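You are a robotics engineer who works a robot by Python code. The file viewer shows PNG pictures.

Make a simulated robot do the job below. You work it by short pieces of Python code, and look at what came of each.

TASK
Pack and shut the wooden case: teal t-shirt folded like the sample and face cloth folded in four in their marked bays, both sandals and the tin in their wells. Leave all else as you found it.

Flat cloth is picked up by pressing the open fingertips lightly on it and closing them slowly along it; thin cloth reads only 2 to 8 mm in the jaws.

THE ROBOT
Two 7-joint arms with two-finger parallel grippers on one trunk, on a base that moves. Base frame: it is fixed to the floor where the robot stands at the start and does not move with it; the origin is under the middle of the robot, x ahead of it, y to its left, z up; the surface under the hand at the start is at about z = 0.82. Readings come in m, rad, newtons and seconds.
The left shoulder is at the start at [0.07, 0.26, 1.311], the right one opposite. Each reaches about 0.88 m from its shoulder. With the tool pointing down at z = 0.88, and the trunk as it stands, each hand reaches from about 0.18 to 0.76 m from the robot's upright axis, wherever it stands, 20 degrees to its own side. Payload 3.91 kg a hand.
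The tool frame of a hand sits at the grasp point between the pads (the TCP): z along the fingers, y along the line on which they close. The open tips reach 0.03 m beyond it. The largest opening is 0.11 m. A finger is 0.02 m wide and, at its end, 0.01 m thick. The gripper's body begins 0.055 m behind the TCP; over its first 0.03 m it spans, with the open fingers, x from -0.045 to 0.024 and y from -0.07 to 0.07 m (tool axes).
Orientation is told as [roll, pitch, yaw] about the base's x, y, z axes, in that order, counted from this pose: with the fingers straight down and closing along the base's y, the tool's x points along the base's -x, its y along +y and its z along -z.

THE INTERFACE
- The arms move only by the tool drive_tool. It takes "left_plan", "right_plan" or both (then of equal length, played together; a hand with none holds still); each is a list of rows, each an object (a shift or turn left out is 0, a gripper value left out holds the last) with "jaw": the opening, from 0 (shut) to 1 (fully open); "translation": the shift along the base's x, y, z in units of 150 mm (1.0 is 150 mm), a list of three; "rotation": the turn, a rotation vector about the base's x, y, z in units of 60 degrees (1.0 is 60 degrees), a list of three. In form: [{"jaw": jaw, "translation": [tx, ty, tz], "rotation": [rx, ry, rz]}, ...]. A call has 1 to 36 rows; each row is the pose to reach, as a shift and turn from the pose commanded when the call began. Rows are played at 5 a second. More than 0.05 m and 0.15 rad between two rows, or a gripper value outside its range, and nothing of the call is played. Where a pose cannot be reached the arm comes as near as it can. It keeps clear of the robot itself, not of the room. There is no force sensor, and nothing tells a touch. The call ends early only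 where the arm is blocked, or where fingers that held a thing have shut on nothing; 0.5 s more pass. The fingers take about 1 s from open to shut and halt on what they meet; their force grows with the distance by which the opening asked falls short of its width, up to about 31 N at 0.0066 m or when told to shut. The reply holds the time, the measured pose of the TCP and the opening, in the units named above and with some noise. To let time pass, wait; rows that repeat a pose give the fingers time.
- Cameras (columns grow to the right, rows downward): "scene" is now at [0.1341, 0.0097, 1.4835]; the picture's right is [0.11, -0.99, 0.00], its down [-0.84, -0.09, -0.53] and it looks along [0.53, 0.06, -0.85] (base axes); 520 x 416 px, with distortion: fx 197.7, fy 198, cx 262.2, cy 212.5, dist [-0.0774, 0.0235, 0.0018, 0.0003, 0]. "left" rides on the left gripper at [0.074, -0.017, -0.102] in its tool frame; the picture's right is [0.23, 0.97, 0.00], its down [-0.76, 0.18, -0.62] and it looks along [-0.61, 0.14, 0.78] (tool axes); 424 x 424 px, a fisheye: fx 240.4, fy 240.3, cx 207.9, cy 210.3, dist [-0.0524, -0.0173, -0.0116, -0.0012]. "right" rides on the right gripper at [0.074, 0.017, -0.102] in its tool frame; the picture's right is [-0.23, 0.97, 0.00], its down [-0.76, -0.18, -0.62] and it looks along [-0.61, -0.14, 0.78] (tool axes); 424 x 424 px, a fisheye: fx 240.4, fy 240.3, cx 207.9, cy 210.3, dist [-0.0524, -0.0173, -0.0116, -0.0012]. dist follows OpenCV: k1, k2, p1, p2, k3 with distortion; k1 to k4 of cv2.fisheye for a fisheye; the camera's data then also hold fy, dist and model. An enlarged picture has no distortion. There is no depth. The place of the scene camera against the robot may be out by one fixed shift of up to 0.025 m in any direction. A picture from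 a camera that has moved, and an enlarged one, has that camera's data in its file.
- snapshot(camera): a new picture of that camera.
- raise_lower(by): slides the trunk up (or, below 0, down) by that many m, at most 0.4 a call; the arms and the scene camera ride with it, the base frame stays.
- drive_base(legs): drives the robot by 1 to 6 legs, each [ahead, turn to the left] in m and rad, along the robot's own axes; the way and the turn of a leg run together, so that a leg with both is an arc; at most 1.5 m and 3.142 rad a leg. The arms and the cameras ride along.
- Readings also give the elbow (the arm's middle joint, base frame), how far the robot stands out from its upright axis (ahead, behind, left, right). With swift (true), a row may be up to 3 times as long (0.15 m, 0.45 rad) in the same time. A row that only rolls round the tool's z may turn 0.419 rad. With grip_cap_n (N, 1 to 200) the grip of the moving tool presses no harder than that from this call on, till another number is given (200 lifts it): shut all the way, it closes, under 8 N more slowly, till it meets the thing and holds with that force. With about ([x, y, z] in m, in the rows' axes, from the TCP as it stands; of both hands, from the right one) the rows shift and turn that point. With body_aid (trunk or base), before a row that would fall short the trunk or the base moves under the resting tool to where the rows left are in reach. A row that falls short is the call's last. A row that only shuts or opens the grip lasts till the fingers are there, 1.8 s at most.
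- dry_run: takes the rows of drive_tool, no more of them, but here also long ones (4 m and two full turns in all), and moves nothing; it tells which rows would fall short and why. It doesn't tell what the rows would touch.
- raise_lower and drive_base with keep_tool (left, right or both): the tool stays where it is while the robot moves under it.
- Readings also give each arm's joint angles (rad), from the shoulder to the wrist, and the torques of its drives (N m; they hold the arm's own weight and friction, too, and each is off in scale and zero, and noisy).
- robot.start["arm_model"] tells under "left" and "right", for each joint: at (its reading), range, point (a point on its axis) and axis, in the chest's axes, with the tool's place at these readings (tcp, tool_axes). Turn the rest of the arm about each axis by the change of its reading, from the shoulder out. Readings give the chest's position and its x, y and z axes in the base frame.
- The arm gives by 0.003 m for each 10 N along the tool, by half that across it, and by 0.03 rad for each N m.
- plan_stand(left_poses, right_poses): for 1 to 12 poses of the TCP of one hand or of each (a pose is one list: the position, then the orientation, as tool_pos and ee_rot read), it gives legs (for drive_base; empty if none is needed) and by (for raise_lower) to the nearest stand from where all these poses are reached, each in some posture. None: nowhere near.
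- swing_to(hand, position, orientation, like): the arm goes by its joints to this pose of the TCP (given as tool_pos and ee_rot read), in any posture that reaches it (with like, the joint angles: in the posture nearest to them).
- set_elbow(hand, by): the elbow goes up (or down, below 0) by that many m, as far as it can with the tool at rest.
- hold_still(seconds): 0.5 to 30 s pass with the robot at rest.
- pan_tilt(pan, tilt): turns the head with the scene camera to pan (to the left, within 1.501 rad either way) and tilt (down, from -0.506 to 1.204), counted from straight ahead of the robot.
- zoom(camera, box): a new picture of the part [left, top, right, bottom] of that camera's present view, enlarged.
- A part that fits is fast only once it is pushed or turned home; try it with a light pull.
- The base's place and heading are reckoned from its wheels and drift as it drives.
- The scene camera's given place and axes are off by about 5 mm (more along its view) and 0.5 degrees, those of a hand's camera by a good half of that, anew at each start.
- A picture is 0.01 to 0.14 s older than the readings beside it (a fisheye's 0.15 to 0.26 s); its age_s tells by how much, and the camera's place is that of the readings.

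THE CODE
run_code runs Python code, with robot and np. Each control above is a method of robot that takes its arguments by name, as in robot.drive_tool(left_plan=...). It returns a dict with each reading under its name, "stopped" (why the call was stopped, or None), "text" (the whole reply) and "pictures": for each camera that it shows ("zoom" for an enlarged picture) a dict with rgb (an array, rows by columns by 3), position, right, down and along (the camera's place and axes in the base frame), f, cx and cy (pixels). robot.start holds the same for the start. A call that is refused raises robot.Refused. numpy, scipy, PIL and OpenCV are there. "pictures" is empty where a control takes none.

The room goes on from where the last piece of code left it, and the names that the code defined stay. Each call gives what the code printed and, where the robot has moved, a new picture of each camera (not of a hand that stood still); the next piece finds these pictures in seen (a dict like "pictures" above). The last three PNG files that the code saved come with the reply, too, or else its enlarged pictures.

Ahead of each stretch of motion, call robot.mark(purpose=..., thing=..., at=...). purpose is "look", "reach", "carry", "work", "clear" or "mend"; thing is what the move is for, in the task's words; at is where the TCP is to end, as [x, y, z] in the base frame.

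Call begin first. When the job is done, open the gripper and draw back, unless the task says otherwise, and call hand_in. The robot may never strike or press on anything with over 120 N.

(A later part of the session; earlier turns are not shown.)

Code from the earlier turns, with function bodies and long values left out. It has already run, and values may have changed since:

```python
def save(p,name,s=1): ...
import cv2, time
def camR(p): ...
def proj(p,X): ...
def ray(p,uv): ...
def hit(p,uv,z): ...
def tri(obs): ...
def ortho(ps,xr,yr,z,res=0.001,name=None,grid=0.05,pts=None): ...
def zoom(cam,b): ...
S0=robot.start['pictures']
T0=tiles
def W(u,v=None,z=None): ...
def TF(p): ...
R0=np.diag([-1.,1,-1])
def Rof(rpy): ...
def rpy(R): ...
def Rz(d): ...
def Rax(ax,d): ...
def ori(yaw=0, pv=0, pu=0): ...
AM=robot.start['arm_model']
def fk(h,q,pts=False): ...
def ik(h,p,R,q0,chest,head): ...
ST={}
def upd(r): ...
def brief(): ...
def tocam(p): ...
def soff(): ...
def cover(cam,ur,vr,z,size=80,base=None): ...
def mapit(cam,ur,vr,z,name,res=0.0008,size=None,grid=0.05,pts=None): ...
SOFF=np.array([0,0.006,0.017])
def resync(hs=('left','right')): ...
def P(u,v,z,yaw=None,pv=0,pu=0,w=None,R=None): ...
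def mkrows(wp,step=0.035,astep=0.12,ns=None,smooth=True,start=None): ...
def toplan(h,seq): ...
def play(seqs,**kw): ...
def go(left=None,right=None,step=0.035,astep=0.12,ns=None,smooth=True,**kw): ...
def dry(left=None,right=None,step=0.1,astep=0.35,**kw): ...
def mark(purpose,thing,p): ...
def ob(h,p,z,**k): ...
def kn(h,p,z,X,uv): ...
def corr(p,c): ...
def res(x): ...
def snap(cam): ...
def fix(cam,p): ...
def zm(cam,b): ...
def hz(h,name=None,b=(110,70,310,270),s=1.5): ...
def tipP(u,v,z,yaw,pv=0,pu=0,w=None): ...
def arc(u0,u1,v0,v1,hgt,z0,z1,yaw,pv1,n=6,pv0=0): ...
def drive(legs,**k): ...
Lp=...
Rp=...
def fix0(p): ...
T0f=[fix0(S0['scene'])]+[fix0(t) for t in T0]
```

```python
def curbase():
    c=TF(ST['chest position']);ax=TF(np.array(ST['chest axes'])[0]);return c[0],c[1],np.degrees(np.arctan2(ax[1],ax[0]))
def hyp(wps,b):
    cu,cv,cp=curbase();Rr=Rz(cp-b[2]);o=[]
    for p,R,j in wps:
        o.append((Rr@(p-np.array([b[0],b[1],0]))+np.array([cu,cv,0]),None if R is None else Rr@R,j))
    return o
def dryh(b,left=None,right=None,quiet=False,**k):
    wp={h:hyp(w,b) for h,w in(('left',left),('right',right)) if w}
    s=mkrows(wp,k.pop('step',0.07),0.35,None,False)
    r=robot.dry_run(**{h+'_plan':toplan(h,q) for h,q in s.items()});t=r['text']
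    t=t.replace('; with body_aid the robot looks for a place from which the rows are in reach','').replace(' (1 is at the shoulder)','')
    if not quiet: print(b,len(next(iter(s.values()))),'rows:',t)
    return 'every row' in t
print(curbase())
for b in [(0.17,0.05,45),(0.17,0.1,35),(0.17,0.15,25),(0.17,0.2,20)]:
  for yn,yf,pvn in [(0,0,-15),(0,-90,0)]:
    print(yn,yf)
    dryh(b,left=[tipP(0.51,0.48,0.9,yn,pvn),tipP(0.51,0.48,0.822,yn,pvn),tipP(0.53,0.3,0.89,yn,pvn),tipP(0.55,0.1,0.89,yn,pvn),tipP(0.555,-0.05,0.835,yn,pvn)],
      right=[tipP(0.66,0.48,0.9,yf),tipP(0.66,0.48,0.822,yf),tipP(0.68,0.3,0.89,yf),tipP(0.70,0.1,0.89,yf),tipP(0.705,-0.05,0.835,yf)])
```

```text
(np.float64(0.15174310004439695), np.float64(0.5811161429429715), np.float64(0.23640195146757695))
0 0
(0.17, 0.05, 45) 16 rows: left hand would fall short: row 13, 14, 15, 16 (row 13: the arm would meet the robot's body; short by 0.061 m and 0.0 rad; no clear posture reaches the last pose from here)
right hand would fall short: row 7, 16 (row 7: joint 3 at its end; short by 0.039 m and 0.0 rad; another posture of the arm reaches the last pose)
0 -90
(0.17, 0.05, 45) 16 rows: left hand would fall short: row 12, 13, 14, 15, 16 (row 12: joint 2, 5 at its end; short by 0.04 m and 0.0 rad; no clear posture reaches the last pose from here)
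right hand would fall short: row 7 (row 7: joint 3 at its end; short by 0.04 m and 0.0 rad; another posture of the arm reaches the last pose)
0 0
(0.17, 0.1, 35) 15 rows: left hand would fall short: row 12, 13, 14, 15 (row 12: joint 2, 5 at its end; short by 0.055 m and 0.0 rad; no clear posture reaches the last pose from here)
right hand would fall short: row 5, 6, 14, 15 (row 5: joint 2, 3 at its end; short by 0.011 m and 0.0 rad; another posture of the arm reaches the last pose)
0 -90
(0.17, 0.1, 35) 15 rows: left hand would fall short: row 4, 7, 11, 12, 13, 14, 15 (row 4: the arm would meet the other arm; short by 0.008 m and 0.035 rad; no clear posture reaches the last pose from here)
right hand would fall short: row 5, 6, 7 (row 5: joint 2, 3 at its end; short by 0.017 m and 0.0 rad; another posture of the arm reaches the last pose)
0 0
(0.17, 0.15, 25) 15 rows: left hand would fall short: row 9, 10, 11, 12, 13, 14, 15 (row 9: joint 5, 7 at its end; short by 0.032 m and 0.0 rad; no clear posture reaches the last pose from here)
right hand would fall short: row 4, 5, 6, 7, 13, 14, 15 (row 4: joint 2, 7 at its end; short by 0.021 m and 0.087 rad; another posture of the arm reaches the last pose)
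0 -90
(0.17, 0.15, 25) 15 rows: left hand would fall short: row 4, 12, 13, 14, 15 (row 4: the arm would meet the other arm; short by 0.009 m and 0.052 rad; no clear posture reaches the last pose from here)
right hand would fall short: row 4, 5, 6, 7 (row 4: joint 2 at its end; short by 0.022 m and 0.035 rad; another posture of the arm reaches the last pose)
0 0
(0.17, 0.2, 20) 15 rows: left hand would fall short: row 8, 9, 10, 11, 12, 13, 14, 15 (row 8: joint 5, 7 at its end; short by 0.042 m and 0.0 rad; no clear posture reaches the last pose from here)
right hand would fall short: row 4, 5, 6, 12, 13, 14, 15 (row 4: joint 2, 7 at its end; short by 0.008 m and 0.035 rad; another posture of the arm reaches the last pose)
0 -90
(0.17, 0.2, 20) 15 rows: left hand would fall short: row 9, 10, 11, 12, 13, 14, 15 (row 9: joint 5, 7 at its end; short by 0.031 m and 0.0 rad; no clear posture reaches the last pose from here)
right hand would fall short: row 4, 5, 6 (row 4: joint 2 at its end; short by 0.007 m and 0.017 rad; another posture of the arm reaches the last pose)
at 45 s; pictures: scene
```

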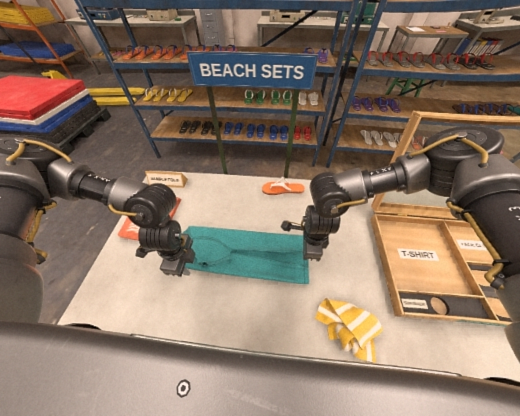

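```python
AX={h:np.array(AM[h]['axis'])/np.linalg.norm(AM[h]['axis'],axis=1)[:,None] for h in AM};PT={h:np.array(AM[h]['point']) for h in AM}
def rod(a,t):
    K=np.array([[0,-a[2],a[1]],[a[2],0,-a[0]],[-a[1],a[0],0]]);return np.eye(3)+np.sin(t)*K+(1-np.cos(t))*K@K
def fkj(h,q):
    m=AM[h];R=np.eye(3);t=np.zeros(3);Ps=[];As=[]
    for i in range(7):
        p=PT[h][i];Ps.append(R@p+t);As.append(R@AX[h][i]);Ri=rod(AX[h][i],q[i]-m['at'][i]);t=t+R@(p-Ri@p);R=R@Ri
    x=R@np.array(m['tcp'])+t;Ps=np.array(Ps);As=np.array(As)
    return x,R@np.array(m['tool_axes']).T,np.r_[np.cross(As,x-Ps).T,As.T],Ps
def ik2(h,p,R,q0,free7=False,it=60):
    rg=np.array(AM[h]['range']);lo=rg[:,0]+.02;hi=rg[:,1]-.02
    if free7: lo=lo.copy();hi=hi.copy();lo[6]=-9;hi[6]=9
    q=np.clip(np.array(q0,float),lo,hi);w=np.array([1,1,1,.25,.25,.25])
    for i in range(it):
        x,Rt,J,Ps=fkj(h,q);e=np.r_[p-x,cv2.Rodrigues(R@Rt.T)[0].ravel()]*w;J=J*w[:,None]
        if np.linalg.norm(e)<3e-4: break
        act=np.ones(7,bool)
        for k in range(3):
            Ja=J*act;dq=Ja.T@np.linalg.solve(Ja@Ja.T+4e-4*np.eye(6),e)
            b=((q<=lo+1e-6)&(dq<0))|((q>=hi-1e-6)&(dq>0))
            if not b.any(): break
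            act&=~b
        dq*=min(1,0.3/np.abs(dq).max());q=np.clip(q+dq,lo,hi)
    return q,np.linalg.norm(e),Ps
for cz in (1.311,1.2):
    print('left hand, chest',cz,' y from .5 to -.4')
    q00=np.array([1.47,0.5,-2.1,1.8,-1.1,-0.2,1.5])
    for x in np.arange(0.75,0.19,-0.05):
        s=''
        for y in np.arange(0.5,-0.41,-0.05):
            q,e,_=ik2('left',np.array([x,y,0.86-cz]),R0,q00,True);s+=' #' if e<1e-3 else ' .'
            if abs(y)<1e-6: s+='|'
        print('%.2f'%x,s)
```

```text
left hand, chest 1.311  y from .5 to -.4
0.75  . . . . . . . . . . .| . . . . . . . .
0.70  . . . . . . . . . . .| . . . . . . . .
0.65  . # # # # # # # # . .| . . . . . . . .
0.60  # # # # # # # # # # #| . . . . . . . .
0.55  # # # # # # # # # # #| # . . . . . . .
0.50  # # # # # # # # # # #| # # . . . . . .
0.45  # # # # # # # # # # #| # # . . . . . .
0.40  # # # # # # # # # # #| # # . . . . . .
0.35  # # # # # # # # # # #| # # . . . . . .
0.30  # # # # # # # # # # #| # # . . . . . .
0.25  # # # # # # # # # # #| # # . . . . . .
0.20  # # # # # # # # # # #| # . . . . . . .
left hand, chest 1.2  y from .5 to -.4
0.75  . . . . . . . . . . .| . . . . . . . .
0.70  . . . # # # # . . . .| . . . . . . . .
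0.65  # # # # # # # # # # #| . . . . . . . .
0.60  # # # # # # # # # # #| # . . . . . . .
0.55  # # # # # # # # # # #| # . . . . . . .
0.50  # # # # # # # # # # #| # # . . . . . .
0.45  # # # # # # # # # # #| # # . . . . . .
0.40  # # # # # # # # # # #| # # . . . . . .
0.35  # # # # # # # # # # #| # # . . . . . .
0.30  # # # . . . . # # # #| # # . . . . . .
0.25  # # . . . . . . . # #| # . . . . . . .
0.20  # . . . . . . . . . #| . . . . . . . .
at 45 s; pictures: none, as the robot has not moved
```

```python
def st1(b,pvn=-12,yf=0,vm=0.2,**k):
    return dryh(b,left=[tipP(0.505,0.485,0.9,0,pvn),tipP(0.505,0.485,0.822,0,pvn),tipP(0.52,0.38,0.89,0,pvn),tipP(0.535,vm,0.89,0,pvn)],
      right=[tipP(0.665,0.485,0.9,yf),tipP(0.665,0.485,0.822,yf),tipP(0.68,0.38,0.89,yf),tipP(0.695,vm,0.89,yf)],**k)
def st2(b,pvn=-12,yf=0,vm=0.2,**k):
    return dryh(b,left=[tipP(0.535,vm,0.89,0,pvn),tipP(0.545,0.0,0.88,0,pvn),tipP(0.545,-0.05,0.83,0,pvn),tipP(0.545,-0.085,0.85,0,pvn)],
      right=[tipP(0.695,vm,0.89,yf),tipP(0.705,0.0,0.88,yf),tipP(0.705,-0.05,0.83,yf),tipP(0.705,-0.085,0.85,yf)],**k)
for b in [(0.18,0.08,35),(0.18,0.08,40),(0.18,0.11,35),(0.16,0.11,35),(0.18,0.14,30)]: st1(b)
for b in [(0.18,0.08,0),(0.18,0.08,-8),(0.18,0.08,-15),(0.18,0.11,-15),(0.18,0.14,-20)]: st2(b,vm=0.15)
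```

```text
(0.18, 0.08, 35) 11 rows: right hand would fall short: row 4, 5, 6, 7 (row 4: joint 2, 3 at its end; short by 0.022 m and 0.07 rad; another posture of the arm reaches the last pose)
(0.18, 0.08, 40) 11 rows: right hand would fall short: row 6 (row 6: joint 2, 3 at its end; short by 0.03 m and 0.0 rad; another posture of the arm reaches the last pose)
(0.18, 0.11, 35) 11 rows: right hand would fall short: row 6 (row 6: joint 2, 3 at its end; short by 0.03 m and 0.0 rad; another posture of the arm reaches the last pose)
(0.16, 0.11, 35) 11 rows: right hand would fall short: row 5, 6 (row 5: joint 2, 3 at its end; short by 0.011 m and 0.0 rad; another posture of the arm reaches the last pose)
(0.18, 0.14, 30) 11 rows: left hand would fall short: row 10, 11 (row 10: joint 5, 7 at its end; short by 0.02 m and 0.0 rad; the last pose is in reach with the trunk moved by -0.05 m)
right hand would fall short: row 5, 6 (row 5: joint 2, 7 at its end; short by 0.02 m and 0.0 rad; another posture of the arm reaches the last pose)
(0.18, 0.08, 0) 11 rows: left hand would fall short: row 4, 5, 6, 7, 8, 9, 10, 11 (row 4: joint 7 at its end; short by 0.031 m and 0.244 rad; no clear posture reaches the last pose from here; it does with the tool turned by [-0.087, -0.524, 0.0] rad about the base axes)
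right hand would fall short: row 8, 9, 10, 11 (row 8: joint 3, 7 at its end; short by 0.032 m and 0.0 rad; another posture of the arm reaches the last pose)
(0.18, 0.08, -8) 11 rows: left hand would fall short: row 4, 5, 6, 7, 8, 9, 10, 11 (row 4: joint 3, 7 at its end; short by 0.028 m and 0.297 rad; the last pose is in reach with the trunk moved by -0.35 m)
right hand would fall short: row 5, 6, 7, 8, 9, 10, 11 (row 5: joint 2, 7 at its end; short by 0.034 m and 0.227 rad; another posture of the arm reaches the last pose)
(0.18, 0.08, -15) 12 rows: left hand would fall short: row 4, 5, 6, 7, 8, 9, 10, 11, 12 (row 4: joint 3, 7 at its end; short by 0.008 m and 0.105 rad; the last pose is in reach with the trunk moved by -0.4 m)
right hand would fall short: row 5, 6, 7, 8, 9, 10, 11, 12 (row 5: joint 2, 7 at its end; short by 0.023 m and 0.14 rad; another posture of the arm reaches the last pose)
(0.18, 0.11, -15) 12 rows: left hand would fall short: row 4, 5, 6, 7, 8, 9, 10, 11, 12 (row 4: joint 3, 7 at its end; short by 0.012 m and 0.14 rad; the last pose is in reach with the trunk moved by -0.4 m)
right hand would fall short: row 5, 6, 7, 8, 9, 10, 11, 12 (row 5: joint 2, 7 at its end; short by 0.009 m and 0.052 rad; another posture of the arm reaches the last pose)
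(0.18, 0.14, -20) 12 rows: left hand would fall short: row 4, 5, 6, 7, 8, 9, 10, 11, 12 (row 4: joint 3, 7 at its end; short by 0.015 m and 0.192 rad; the last pose is in reach with the trunk moved by -0.4 m)
right hand would fall short: row 5, 6, 7, 8, 9, 10, 11, 12 (row 5: joint 2, 7 at its end; short by 0.018 m and 0.105 rad; another posture of the arm reaches the last pose)
at 45 s; pictures: scene
```

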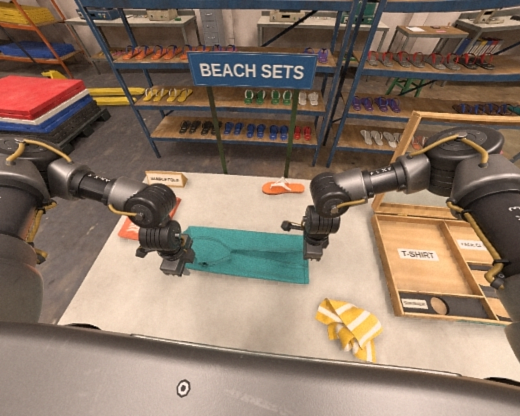

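```python
pl=snap('left');print(pl['position'])
for X in ([0.11,0.58,0.82],[0.11,0.58,1.0],[0.15,0.58,1.1]): print(proj(pl,X))
zt=zm('left',[0,130,150,330]);save(zt,'t.png',2);print({k:v for k,v in zt.items() if k!='rgb'},zt['rgb'].shape)
pr=snap('right');print(pr['position'],proj(pr,[0.11,0.58,0.82]))
```

```text
[0.4678 0.9337 1.0178]
[[  1.5896 250.6574]]
[[-15.3093 312.3717]]
[[-10000. -10000.]]
{'position': array([0.4678, 0.9337, 1.0178]), 'right': array([ 0.9746,  0.2244, -0.0003]), 'down': array([ 0.1758, -0.7626,  0.6226]), 'along': array([ 0.1395, -0.6068, -0.7827]), 'f': 155.7, 'cx': 333.6, 'cy': 90.0, 'age_s': 0.183} (424, 424, 3)
[0.5938 0.5571 1.0072] [[-33.7801 186.488 ]]
at 45 s; pictures: t.png
```

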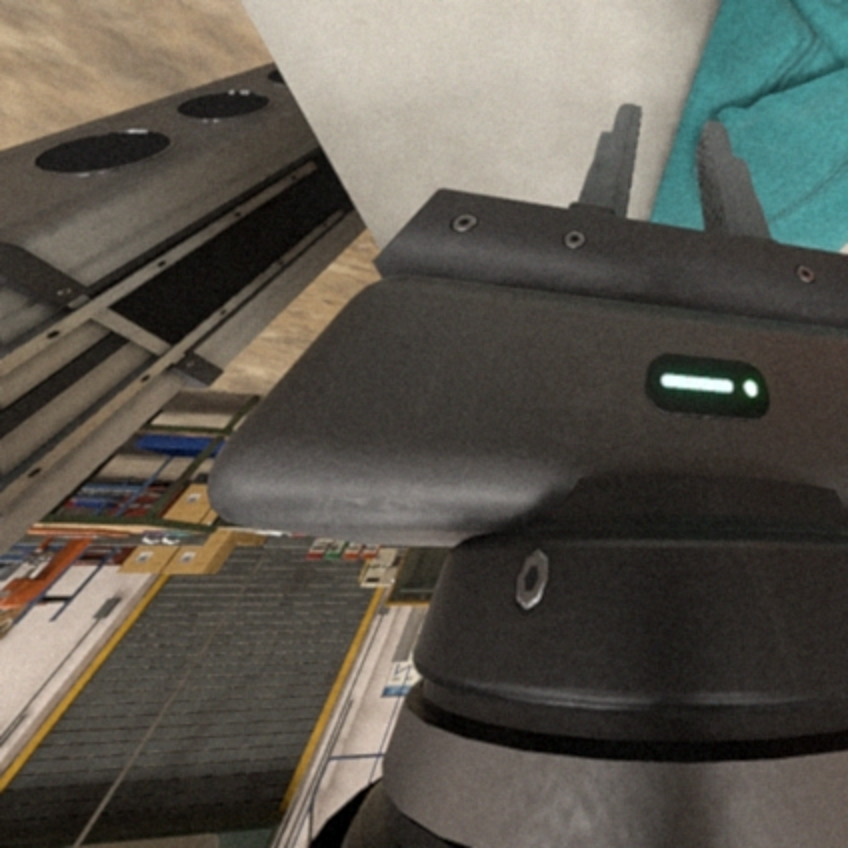

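```python
for n,pp in dict(bl=[(0,150),(260,68)],fl=[(78,285),(300,155)],fr=[(222,372),(360,232)]).items():
    d=ray(zt,np.array(pp)/2);print(n,np.degrees(np.arctan2(-d[:,1],-d[:,0])),np.abs(d[:,1]/d[:,0]))
Y=-179
def st1(b,pvn=-10,vm=0.2,du=0.02,**k):
    return dryh(b,left=[tipP(0.505,0.485,0.9,Y,pvn),tipP(0.505,0.485,0.822,Y,pvn),tipP(0.51,0.38,0.89,Y,pvn),tipP(0.505+du*.7,vm,0.89,Y,pvn)],
      right=[tipP(0.665,0.485,0.9,Y),tipP(0.665,0.485,0.822,Y),tipP(0.67,0.38,0.89,Y),tipP(0.665+du*.7,vm,0.89,Y)],**k)
def st2(b,pvn=-10,vm=0.2,du=0.02,**k):
    return dryh(b,left=[tipP(0.505+du*.7,vm,0.89,Y,pvn),tipP(0.505+du,0.0,0.88,Y,pvn),tipP(0.505+du,-0.05,0.83,Y,pvn),tipP(0.505+du,-0.085,0.85,Y,pvn)],
      right=[tipP(0.665+du*.7,vm,0.89,Y),tipP(0.665+du,0.0,0.88,Y),tipP(0.665+du,-0.05,0.83,Y),tipP(0.665+du,-0.085,0.85,Y)],**k)
for b in [(0.18,0.08,45),(0.18,0.11,40),(0.18,0.14,35),(0.18,0.14,40)]: st1(b,vm=0.25)
for b in [(0.18,0.08,0),(0.18,0.08,-8),(0.18,0.11,-15),(0.18,0.14,-20)]: st2(b,vm=0.05)
```

```text
bl [27.2891 27.5804] [0.5159 0.5224]
fl [38.0661 38.3524] [0.7831 0.7912]
fr [50.6659 50.3226] [1.2203 1.2055]
(0.18, 0.08, 45) 13 rows: every row is in reach
(0.18, 0.11, 40) 13 rows: every row is in reach
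(0.18, 0.14, 35) 13 rows: every row is in reach
(0.18, 0.14, 40) 13 rows: every row is in reach
(0.18, 0.08, 0) 9 rows: left hand would fall short: row 8, 9 (row 8: the arm would meet the robot's body; short by 0.009 m and 0.0 rad; no clear posture reaches the last pose from here; it does with the tool turned by [-0.262, 0.035, -0.052] rad about the base axes)
(0.18, 0.08, -8) 9 rows: every row is in reach
(0.18, 0.11, -15) 8 rows: every row is in reach
(0.18, 0.14, -20) 8 rows: every row is in reach
at 45 s; pictures: scene
```

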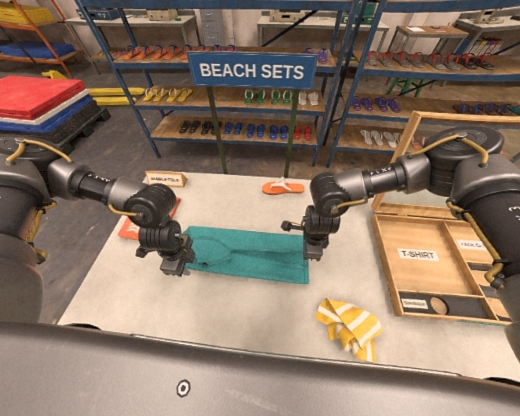

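```python
bg=(0.17,0.13,38)
Lw=hyp([tipP(0.505,0.485,0.93,Y,-10,w=0.036)],bg);Rw=hyp([tipP(0.665,0.485,0.93,Y,0,w=0.036)],bg)
print(Lw[0][0],Rw[0][0])
r=dry(left=Lw,right=Rw)
def simlegs(legs,b=None):
    u,v,p=b or curbase();p=np.radians(p);o=[]
    for a,t in legs:
        for k in range(50): p+=t/100;u+=a/50*np.cos(p);v+=a/50*np.sin(p);p+=t/100
        o.append((round(u,3),round(v,3),round(np.degrees(p),1)))
    return o
legs=[[0,np.radians(78)],[-0.535,0],[0,np.radians(-52)],[0.145,np.radians(12)]]
print(simlegs(legs))
if 'every row' in r['text']:
    mark('reach','teal t-shirt hem corners',[0.585,0.485,0.96])
    go(left=Lw,right=Rw,astep=0.14)
    drive(legs);brief()
    M=mapit('scene',(0.2,0.95),(-0.15,1.0),0.825,'ms.png',0.001,grid=0.05)
```

```text
[0.6299 0.6598 0.9595] [0.7605 0.5586 0.96  ]
7 rows: every row is in reach
[(np.float64(0.152), np.float64(0.581), np.float64(78.2)), (np.float64(0.043), np.float64(0.057), np.float64(78.2)), (np.float64(0.043), np.float64(0.057), np.float64(26.2)), (np.float64(0.165), np.float64(0.135), np.float64(38.2))]
left err mm [ 0.5  0.3 -0.7] deg [ 0.33  0.15 -0.14]
right err mm [-0.   0.4 -0.4] deg [-0.17 -0.23 -0.15]
time: 57.0
left_tool_pos: [0.398, 1.0084, 0.9586]
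left_ee_rot: [0.0, 0.169, -2.684]
left_width: 0.0357
left_joint angles: [1.597, 0.234, -1.962, 1.864, -1.094, -0.222, -0.625]
left_joint torques: [21.34, 0.74, 6.66, 0.61, 0.32, -0.13, 0.12]
left_elbow: [0.165, 1.087, 1.311]
right_tool_pos: [0.5471, 1.078, 0.9596]
right_ee_rot: [-0.004, -0.002, -2.683]
right_width: 0.037
right_joint angles: [1.543, -0.129, -1.967, 0.867, -1.244, 0.229, 0.115]
right_joint torques: [34.13, -0.65, 6.47, -2.66, 0.1, -0.09, 0.08]
right_elbow: [0.613, 0.857, 1.29]
trunk travel left (down, up): [-0.823, 0.117]
robot x, y, heading: [0.2504, 0.5416, 1.105]
stands out: [0.68, 0.28, 0.39, 0.32]
chest position: [0.2513, 0.5457, 1.3125]
chest axes: [[0.4492, 0.8934, -0.0002], [-0.8934, 0.4492, -0.0001], [0.0, 0.0002, 1.0]]
head pan, tilt: [0.099, 0.948]
stopped in leg 1: the robot was blocked (the scanner: something stands in the base's way); the commanded pose is now the measured one
left uvz [0.215  1.0626 0.9586] rpy [   0.     9.7 -143.7] w 0.0357 q [1.597, 0.234, -1.962, 1.864, -1.094, -0.222, -0.625] tq [21.34, 0.74, 6.66, 0.61, 0.32, -0.13, 0.12]
right uvz [0.3496 1.1572 0.9596] rpy [  -0.2   -0.1 -143.6] w 0.037 q [1.543, -0.129, -1.967, 0.867, -1.244, 0.229, 0.115] tq [34.13, -0.65, 6.47, -2.66, 0.1, -0.09, 0.08]
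base uv [0.1515 0.5771] head 73.41 chest z 1.3125 t 57.0 stopped stopped in leg 1: the robot was blocked (the scanner: something stands in the base's way); the commanded pose is now the measured one
at 57 s; pictures: scene, right, left, ms.png
```

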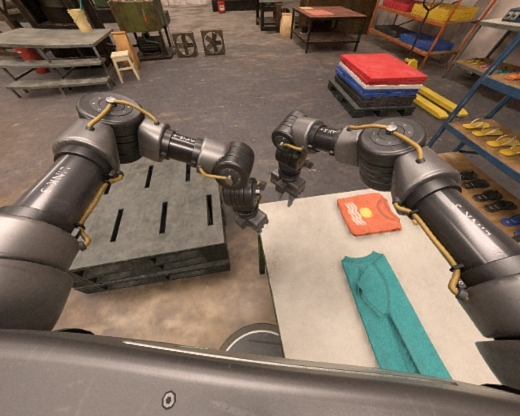

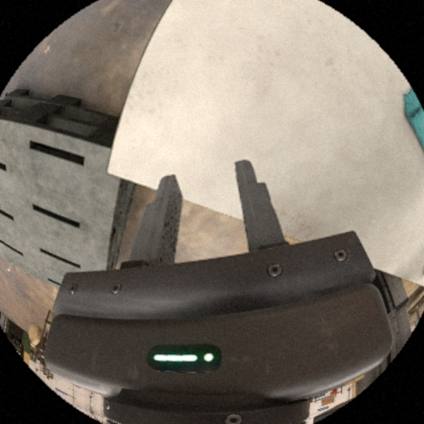

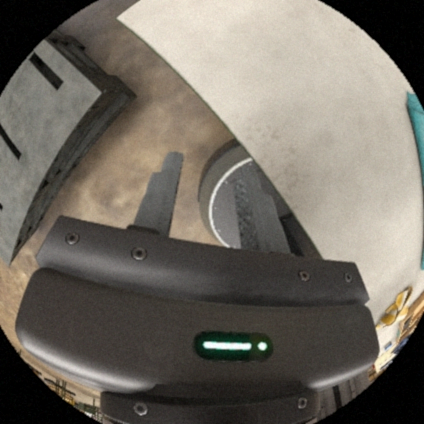

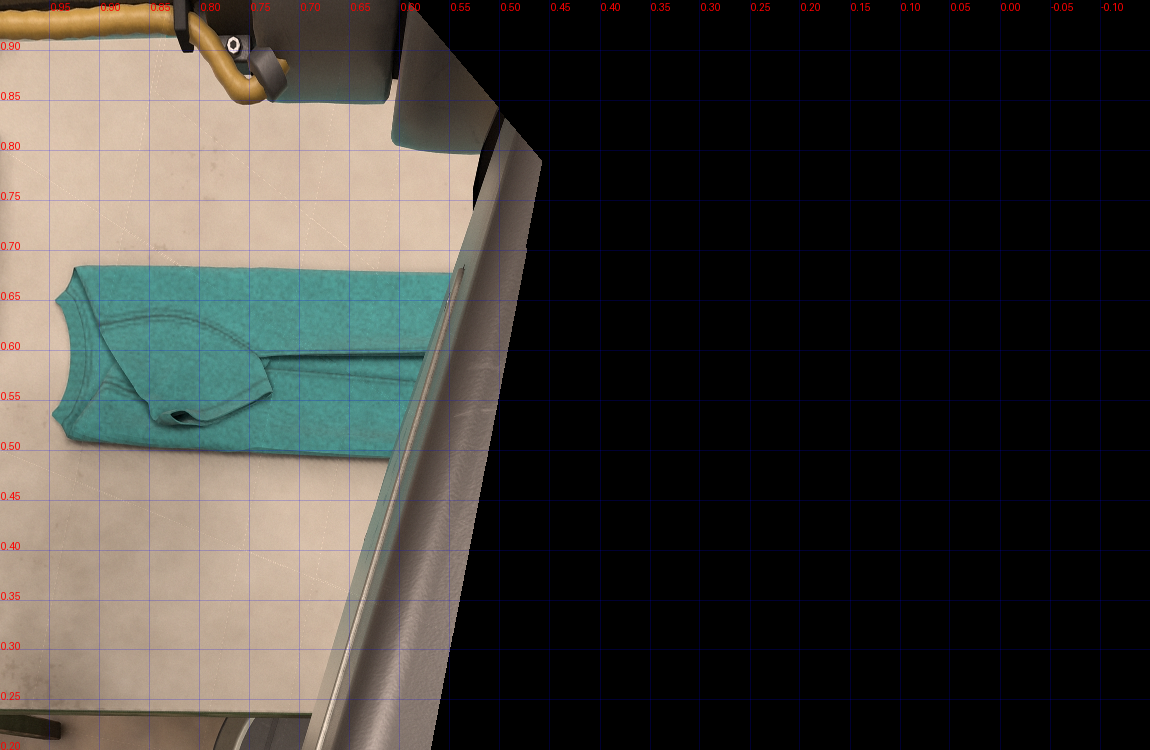

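```python
legs=[[-0.53,np.radians(10)],[0,np.radians(-55)],[0.135,np.radians(9)]]
print(simlegs(legs))
mark('reach','teal t-shirt hem corners',[0.585,0.485,0.96])
drive(legs);brief()
M=mapit('scene',(0.2,0.95),(-0.15,1.0),0.825,'ms.png',0.001,grid=0.05)
```

```text
[(np.float64(0.045), np.float64(0.063), np.float64(83.4)), (np.float64(0.045), np.float64(0.063), np.float64(28.4)), (np.float64(0.159), np.float64(0.136), np.float64(37.4))]
left uvz [0.49   0.4869 0.9577] rpy [   0.1    9.7 -179.1] w 0.0357 q [1.597, 0.236, -1.962, 1.864, -1.094, -0.222, -0.625] tq [21.97, 0.77, 7.37, 0.21, 0.38, 0.0, 0.04]
right uvz [0.6547 0.4859 0.9583] rpy [  -0.1   -0.1 -179.1] w 0.037 q [1.541, -0.129, -1.967, 0.864, -1.243, 0.229, 0.113] tq [34.34, -1.15, 6.35, -2.88, 0.0, 0.09, 0.04]
base uv [0.1592 0.1312] head 38.12 chest z 1.3125 t 63.9 stopped None
at 64 s; pictures: scene, right, left, ms.png
```

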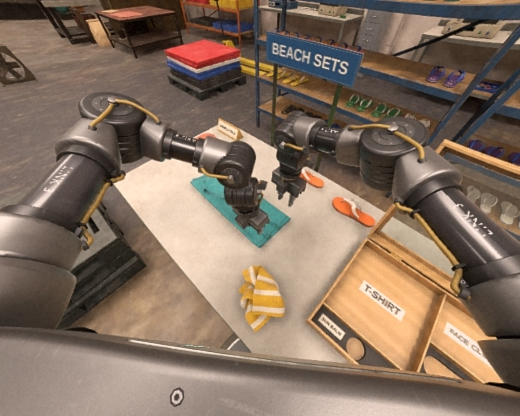

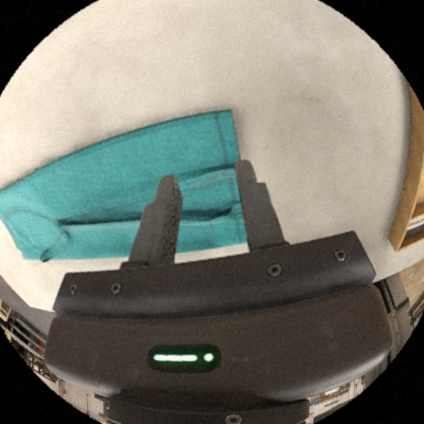

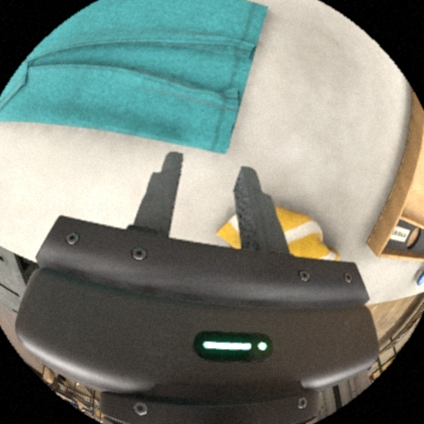

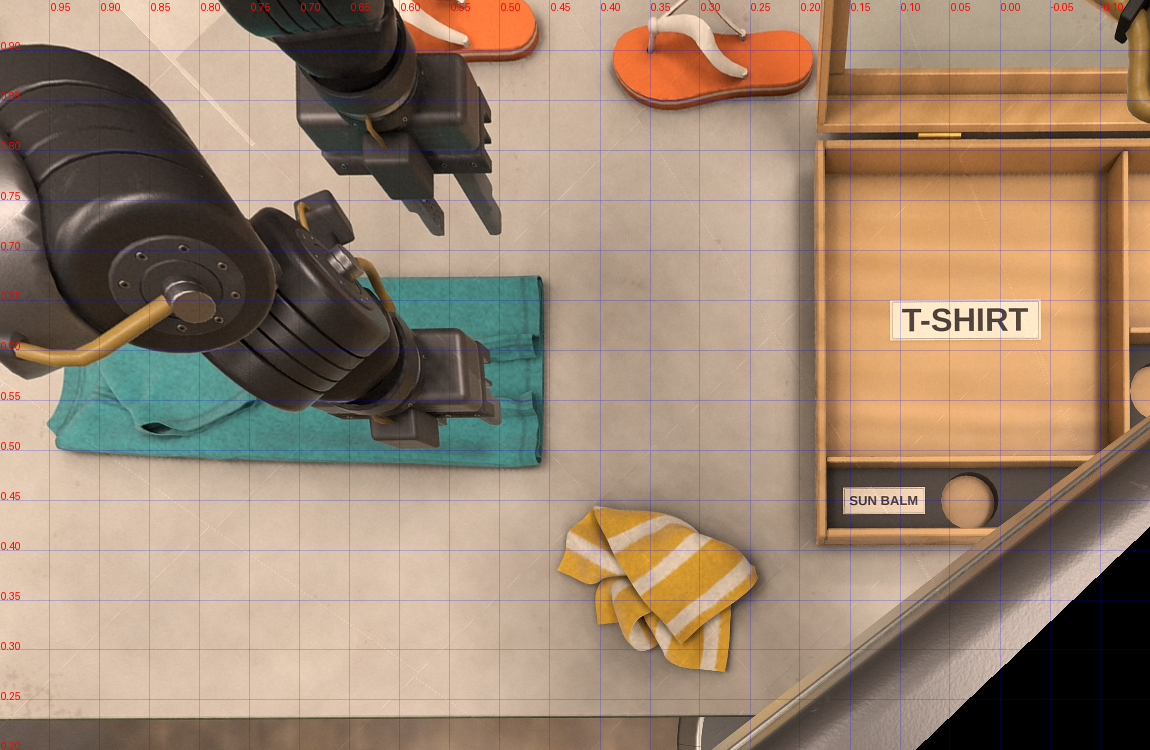

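```python
C2=mapit('scene',(0.38,0.88),(-0.16,0.24),0.858,'c1.png',0.0005,grid=0.02)
M=mapit('right',(0.44,0.72),(0.4,0.64),0.826,'mr.png',0.0004,size=150,grid=0.02)
M=mapit('left',(0.44,0.72),(0.4,0.64),0.826,'ml.png',0.0004,size=150,grid=0.02)
```

```text
at 64 s; pictures: c1.png, mr.png, ml.png
```

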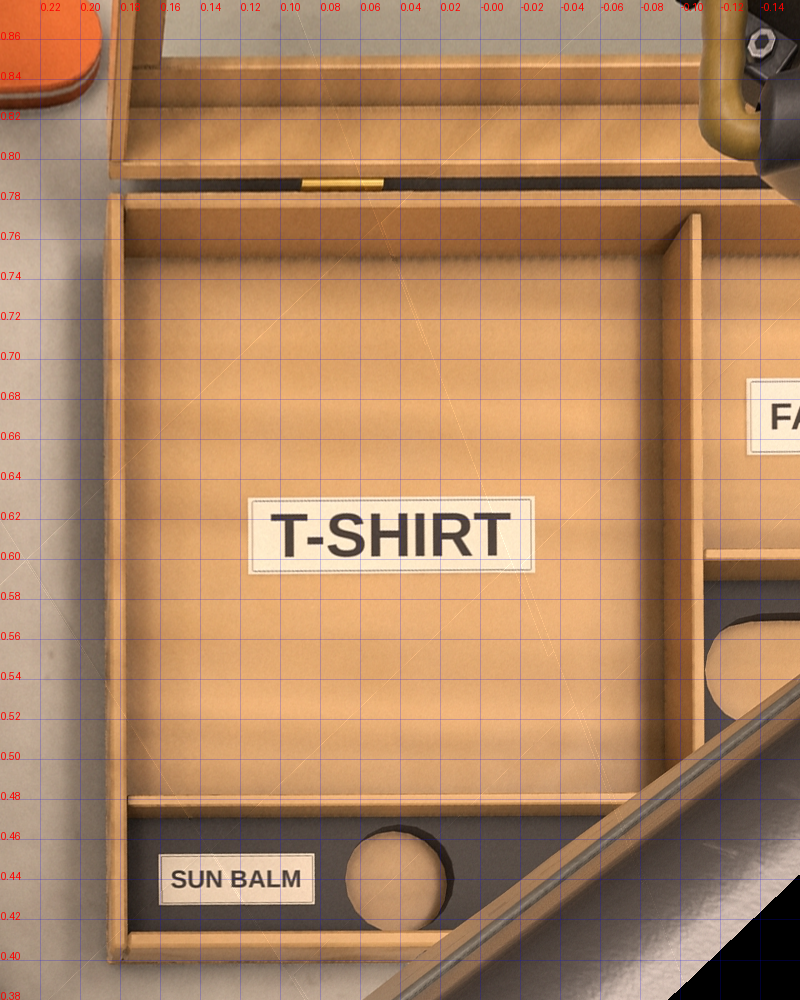

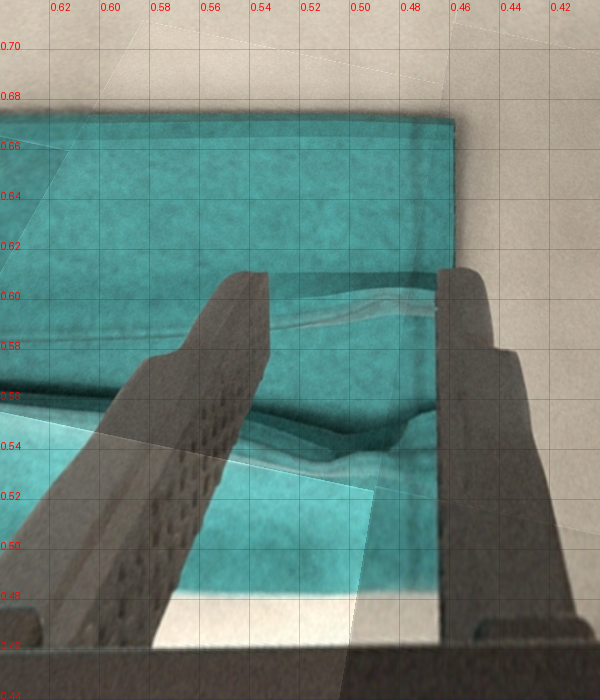

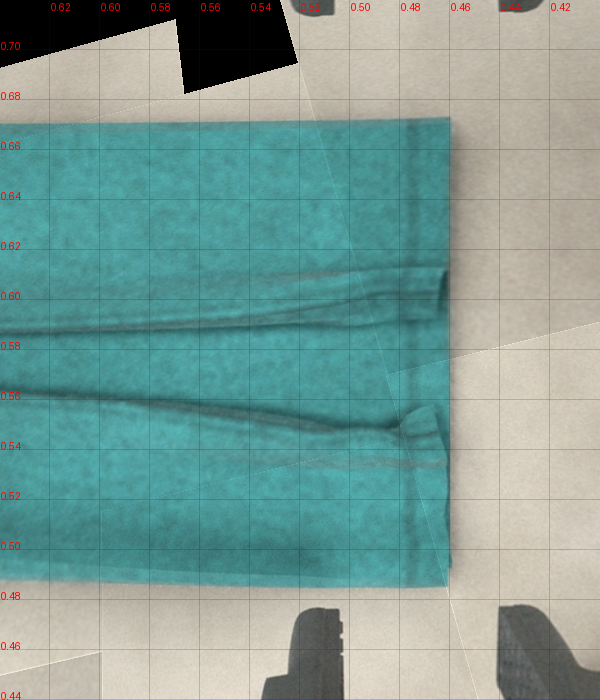

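```python
Y=-180
Lg=[tipP(0.504,0.486,0.84,Y,-10,w=0.038),tipP(0.504,0.486,0.8228,Y,-10)];Rg=[tipP(0.654,0.486,0.84,Y,w=0.038),tipP(0.654,0.486,0.8215,Y)]
r=dry(left=Lg+[tipP(0.51,0.42,0.885,Y,-10),tipP(0.525,0.2,0.89,Y,-10),tipP(0.53,0.15,0.89,Y,-10)],right=Rg+[tipP(0.66,0.42,0.885,Y),tipP(0.675,0.2,0.89,Y),tipP(0.68,0.15,0.89,Y)],step=0.03)
mark('reach','teal t-shirt hem corners',Rg[-1])
go(left=Lg,right=Rg,ns=[4,3]);brief()
hz('left');hz('right');
```

```text
18 rows: left hand would fall short: row 16, 17, 18 (row 16: joint 2, 5 at its end (1 is at the shoulder); short by 0.007 m and 0.0 rad; no clear posture reaches the last pose from here; it does with the tool turned by [-0.209, -0.157, -0.035] rad about the base axes; with body_aid the robot looks for a place from which the rows are in reach)
left err mm [-0.7 -1.5  3. ] deg [ 0.23 -0.08 -0.09]
right err mm [-0.9 -1.4  2.9] deg [ 0.11  0.17 -0.08]
left uvz [0.498  0.4845 0.8553] rpy [ -0.2  10.1 179.9] w 0.0353 q [1.391, 0.188, -2.042, 1.632, -0.946, -0.328, -0.836] tq [18.96, 0.81, 4.87, 1.27, 0.1, -0.03, 0.02]
right uvz [0.6531 0.4846 0.8544] rpy [ -0.1  -0.2 179.9] w 0.037 q [1.323, -0.272, -2.155, 0.482, -1.096, 0.323, -0.003] tq [31.28, -3.35, 3.59, -2.37, 0.18, -0.03, 0.05]
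base uv [0.1592 0.1312] head 38.12 chest z 1.3126 t 66.0 stopped None
at 66 s; pictures: scene, right, left, left_z.png, right_z.png
```

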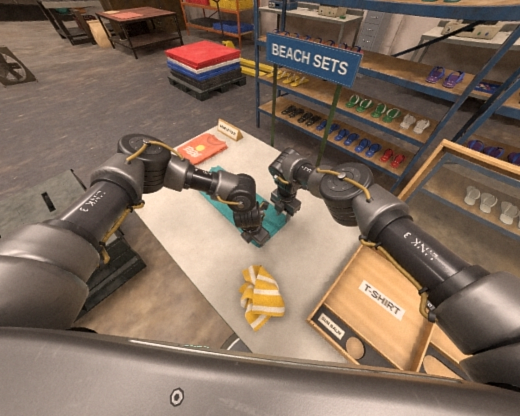

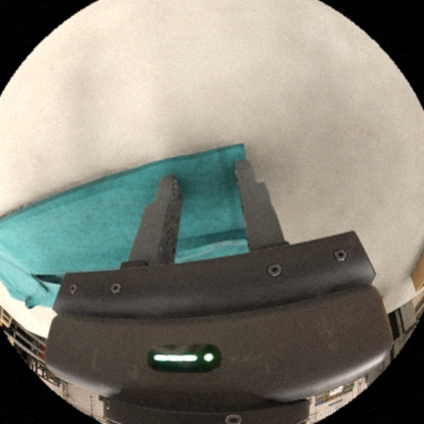

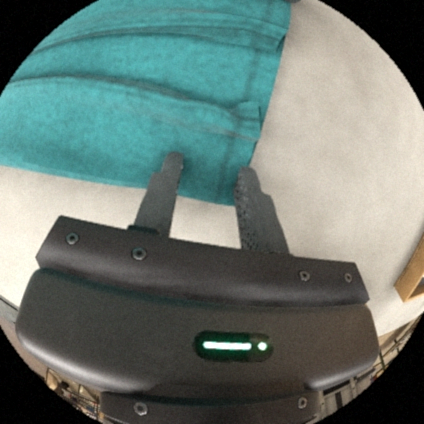

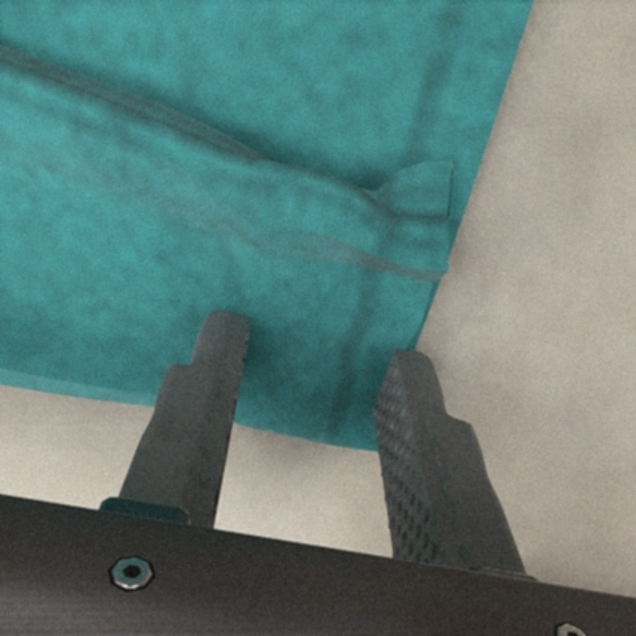

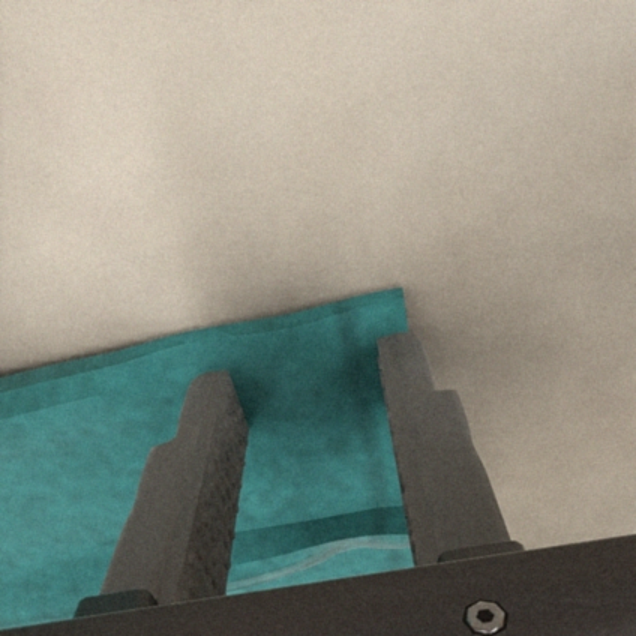

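```python
mark('work','teal t-shirt: pinch hem corners',[0.654,0.5,0.852])
go(left=[tipP(0.504,0.500,0.8232,Y,-10,w=0),tipP(0.504,0.500,0.8232,Y,-10)],right=[tipP(0.654,0.5,0.822,Y,w=0),tipP(0.654,0.5,0.822,Y)],ns=[8,1],smooth=False);brief()
hz('left');hz('right');
```

```text
left err mm [-0.7 -2.3  2.6] deg [ 0.28 -0.08  0.15]
right err mm [-1.1 -1.7  3.3] deg [ 0.23 -0.   -0.02]
left uvz [0.498  0.4977 0.8553] rpy [  -0.3   10.1 -179.9] w 0.0044 q [1.395, 0.211, -2.044, 1.618, -0.935, -0.314, -0.864] tq [20.48, 0.36, 5.07, 0.63, 0.03, -0.11, 0.17]
right uvz [0.6529 0.4983 0.8553] rpy [ -0.2   0.  180. ] w 0.0072 q [1.312, -0.361, -2.414, 0.372, -0.99, 0.559, 0.103] tq [31.27, -4.52, 2.27, -5.07, 0.43, -0.04, 0.06]
base uv [0.1592 0.1312] head 38.12 chest z 1.3126 t 68.1 stopped None
at 68 s; pictures: scene, right, left, left_z.png, right_z.png
```

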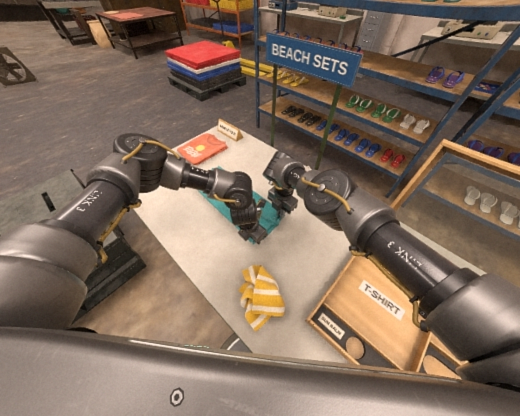

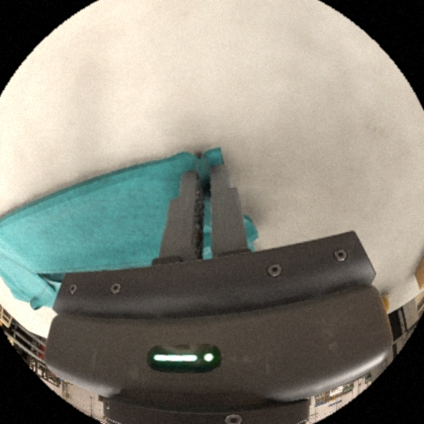

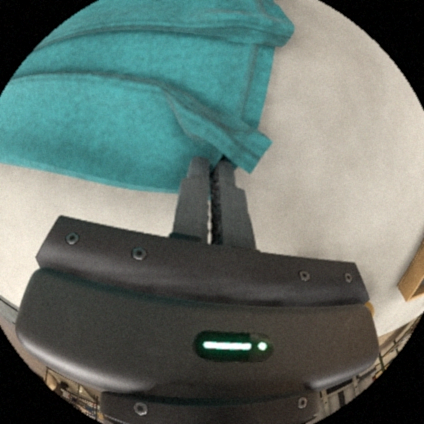

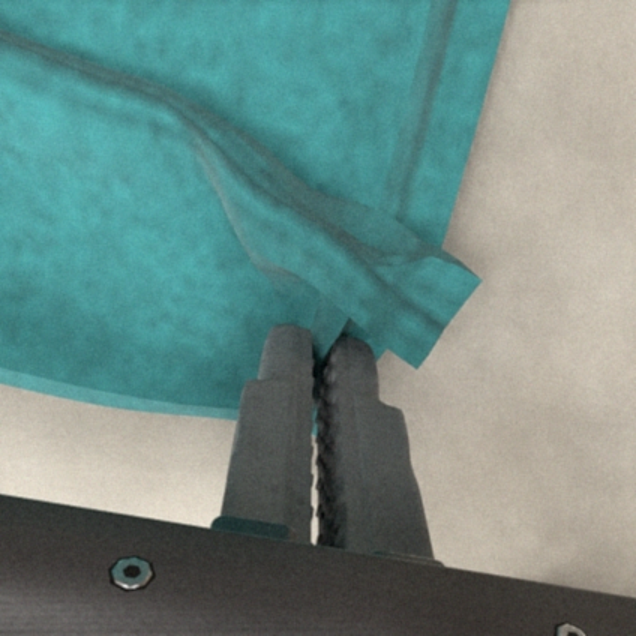

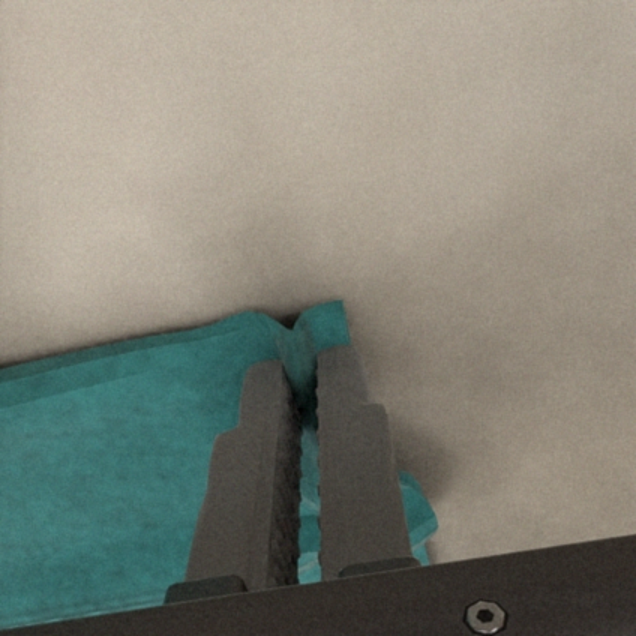

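```python
za=zm('scene',[235,205,285,250]);save(za,'s.png',2)
hz('left',b=(150,70,310,230),s=2);
hz('right',b=(150,130,290,270),s=2);
```

```text
at 68 s; pictures: s.png, left_z.png, right_z.png
```

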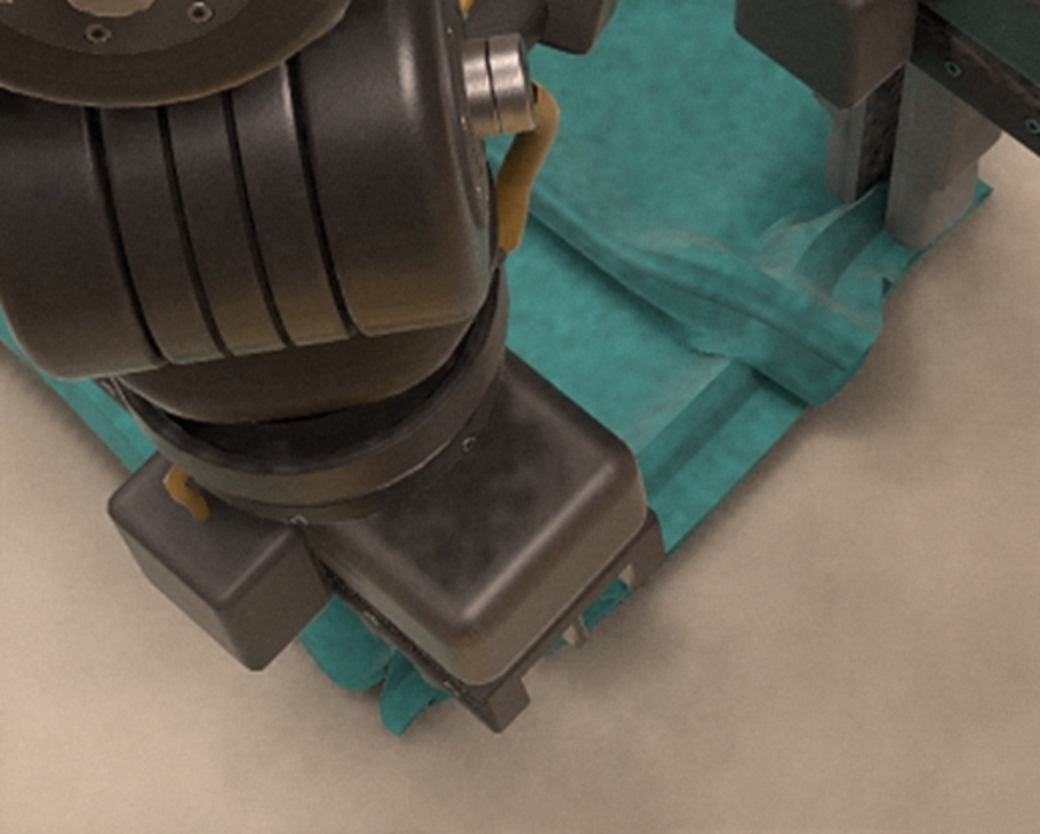

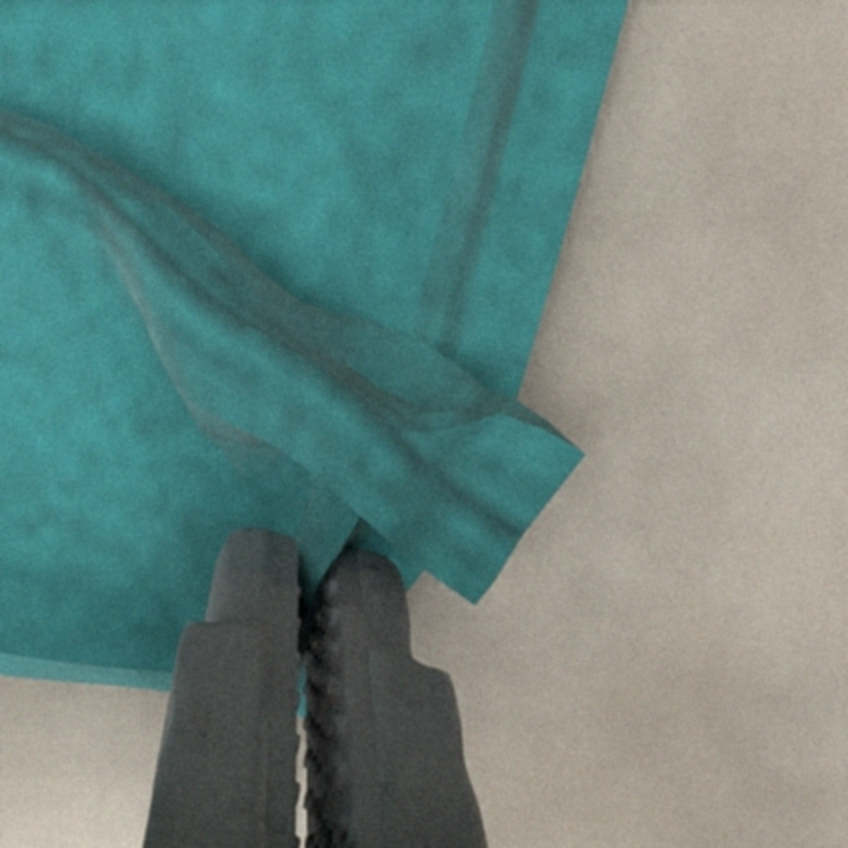

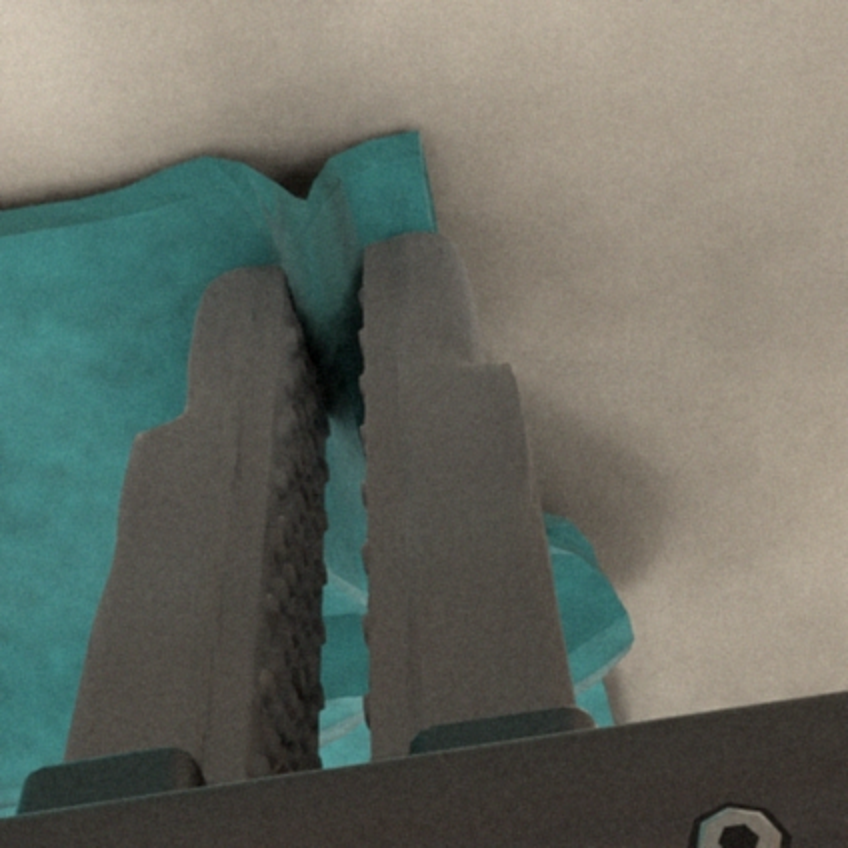

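```python
Lp=[tipP(0.507,0.475,0.86,Y,-10),tipP(0.516,0.40,0.888,Y,-10),tipP(0.532,0.25,0.895,Y,-10)];Rp=[tipP(0.657,0.475,0.86,Y),tipP(0.667,0.40,0.888,Y),tipP(0.683,0.25,0.895,Y)]
r=dry(left=Lp,right=Rp,step=0.03)
mark('carry','teal t-shirt to its bay',Rp[-1])
if 'every row' in r['text']: go(left=Lp,right=Rp,step=0.025,ns=[3,0,0]);brief()
za=zm('scene',[215,190,385,326]);save(za,'s.png',2)
hz('left',b=(90,20,350,280),s=1.5);
```

```text
11 rows: every row is in reach
left err mm [-0.8 -0.9  0.8] deg [ 0.28 -0.03  0.26]
right err mm [-0.4 -2.3  1.2] deg [ 0.23 -0.   -0.02]
left uvz [0.526  0.2491 0.9253] rpy [  -0.3   10.  -179.8] w 0.0042 q [1.45, -0.358, -1.909, 1.606, -1.237, -0.291, -0.274] tq [16.9, -0.75, 7.3, 1.12, 0.25, -0.09, 0.04]
right uvz [0.6826 0.2477 0.9262] rpy [ -0.2   0.  180. ] w 0.0072 q [1.55, 0.536, -1.995, 1.812, -1.148, -0.12, 0.347] tq [28.29, -0.32, 8.27, -0.08, 0.09, 0.03, -0.03]
base uv [0.1592 0.1312] head 38.12 chest z 1.3109 t 72.0 stopped None
at 72 s; pictures: scene, right, left, s.png, left_z.png
```

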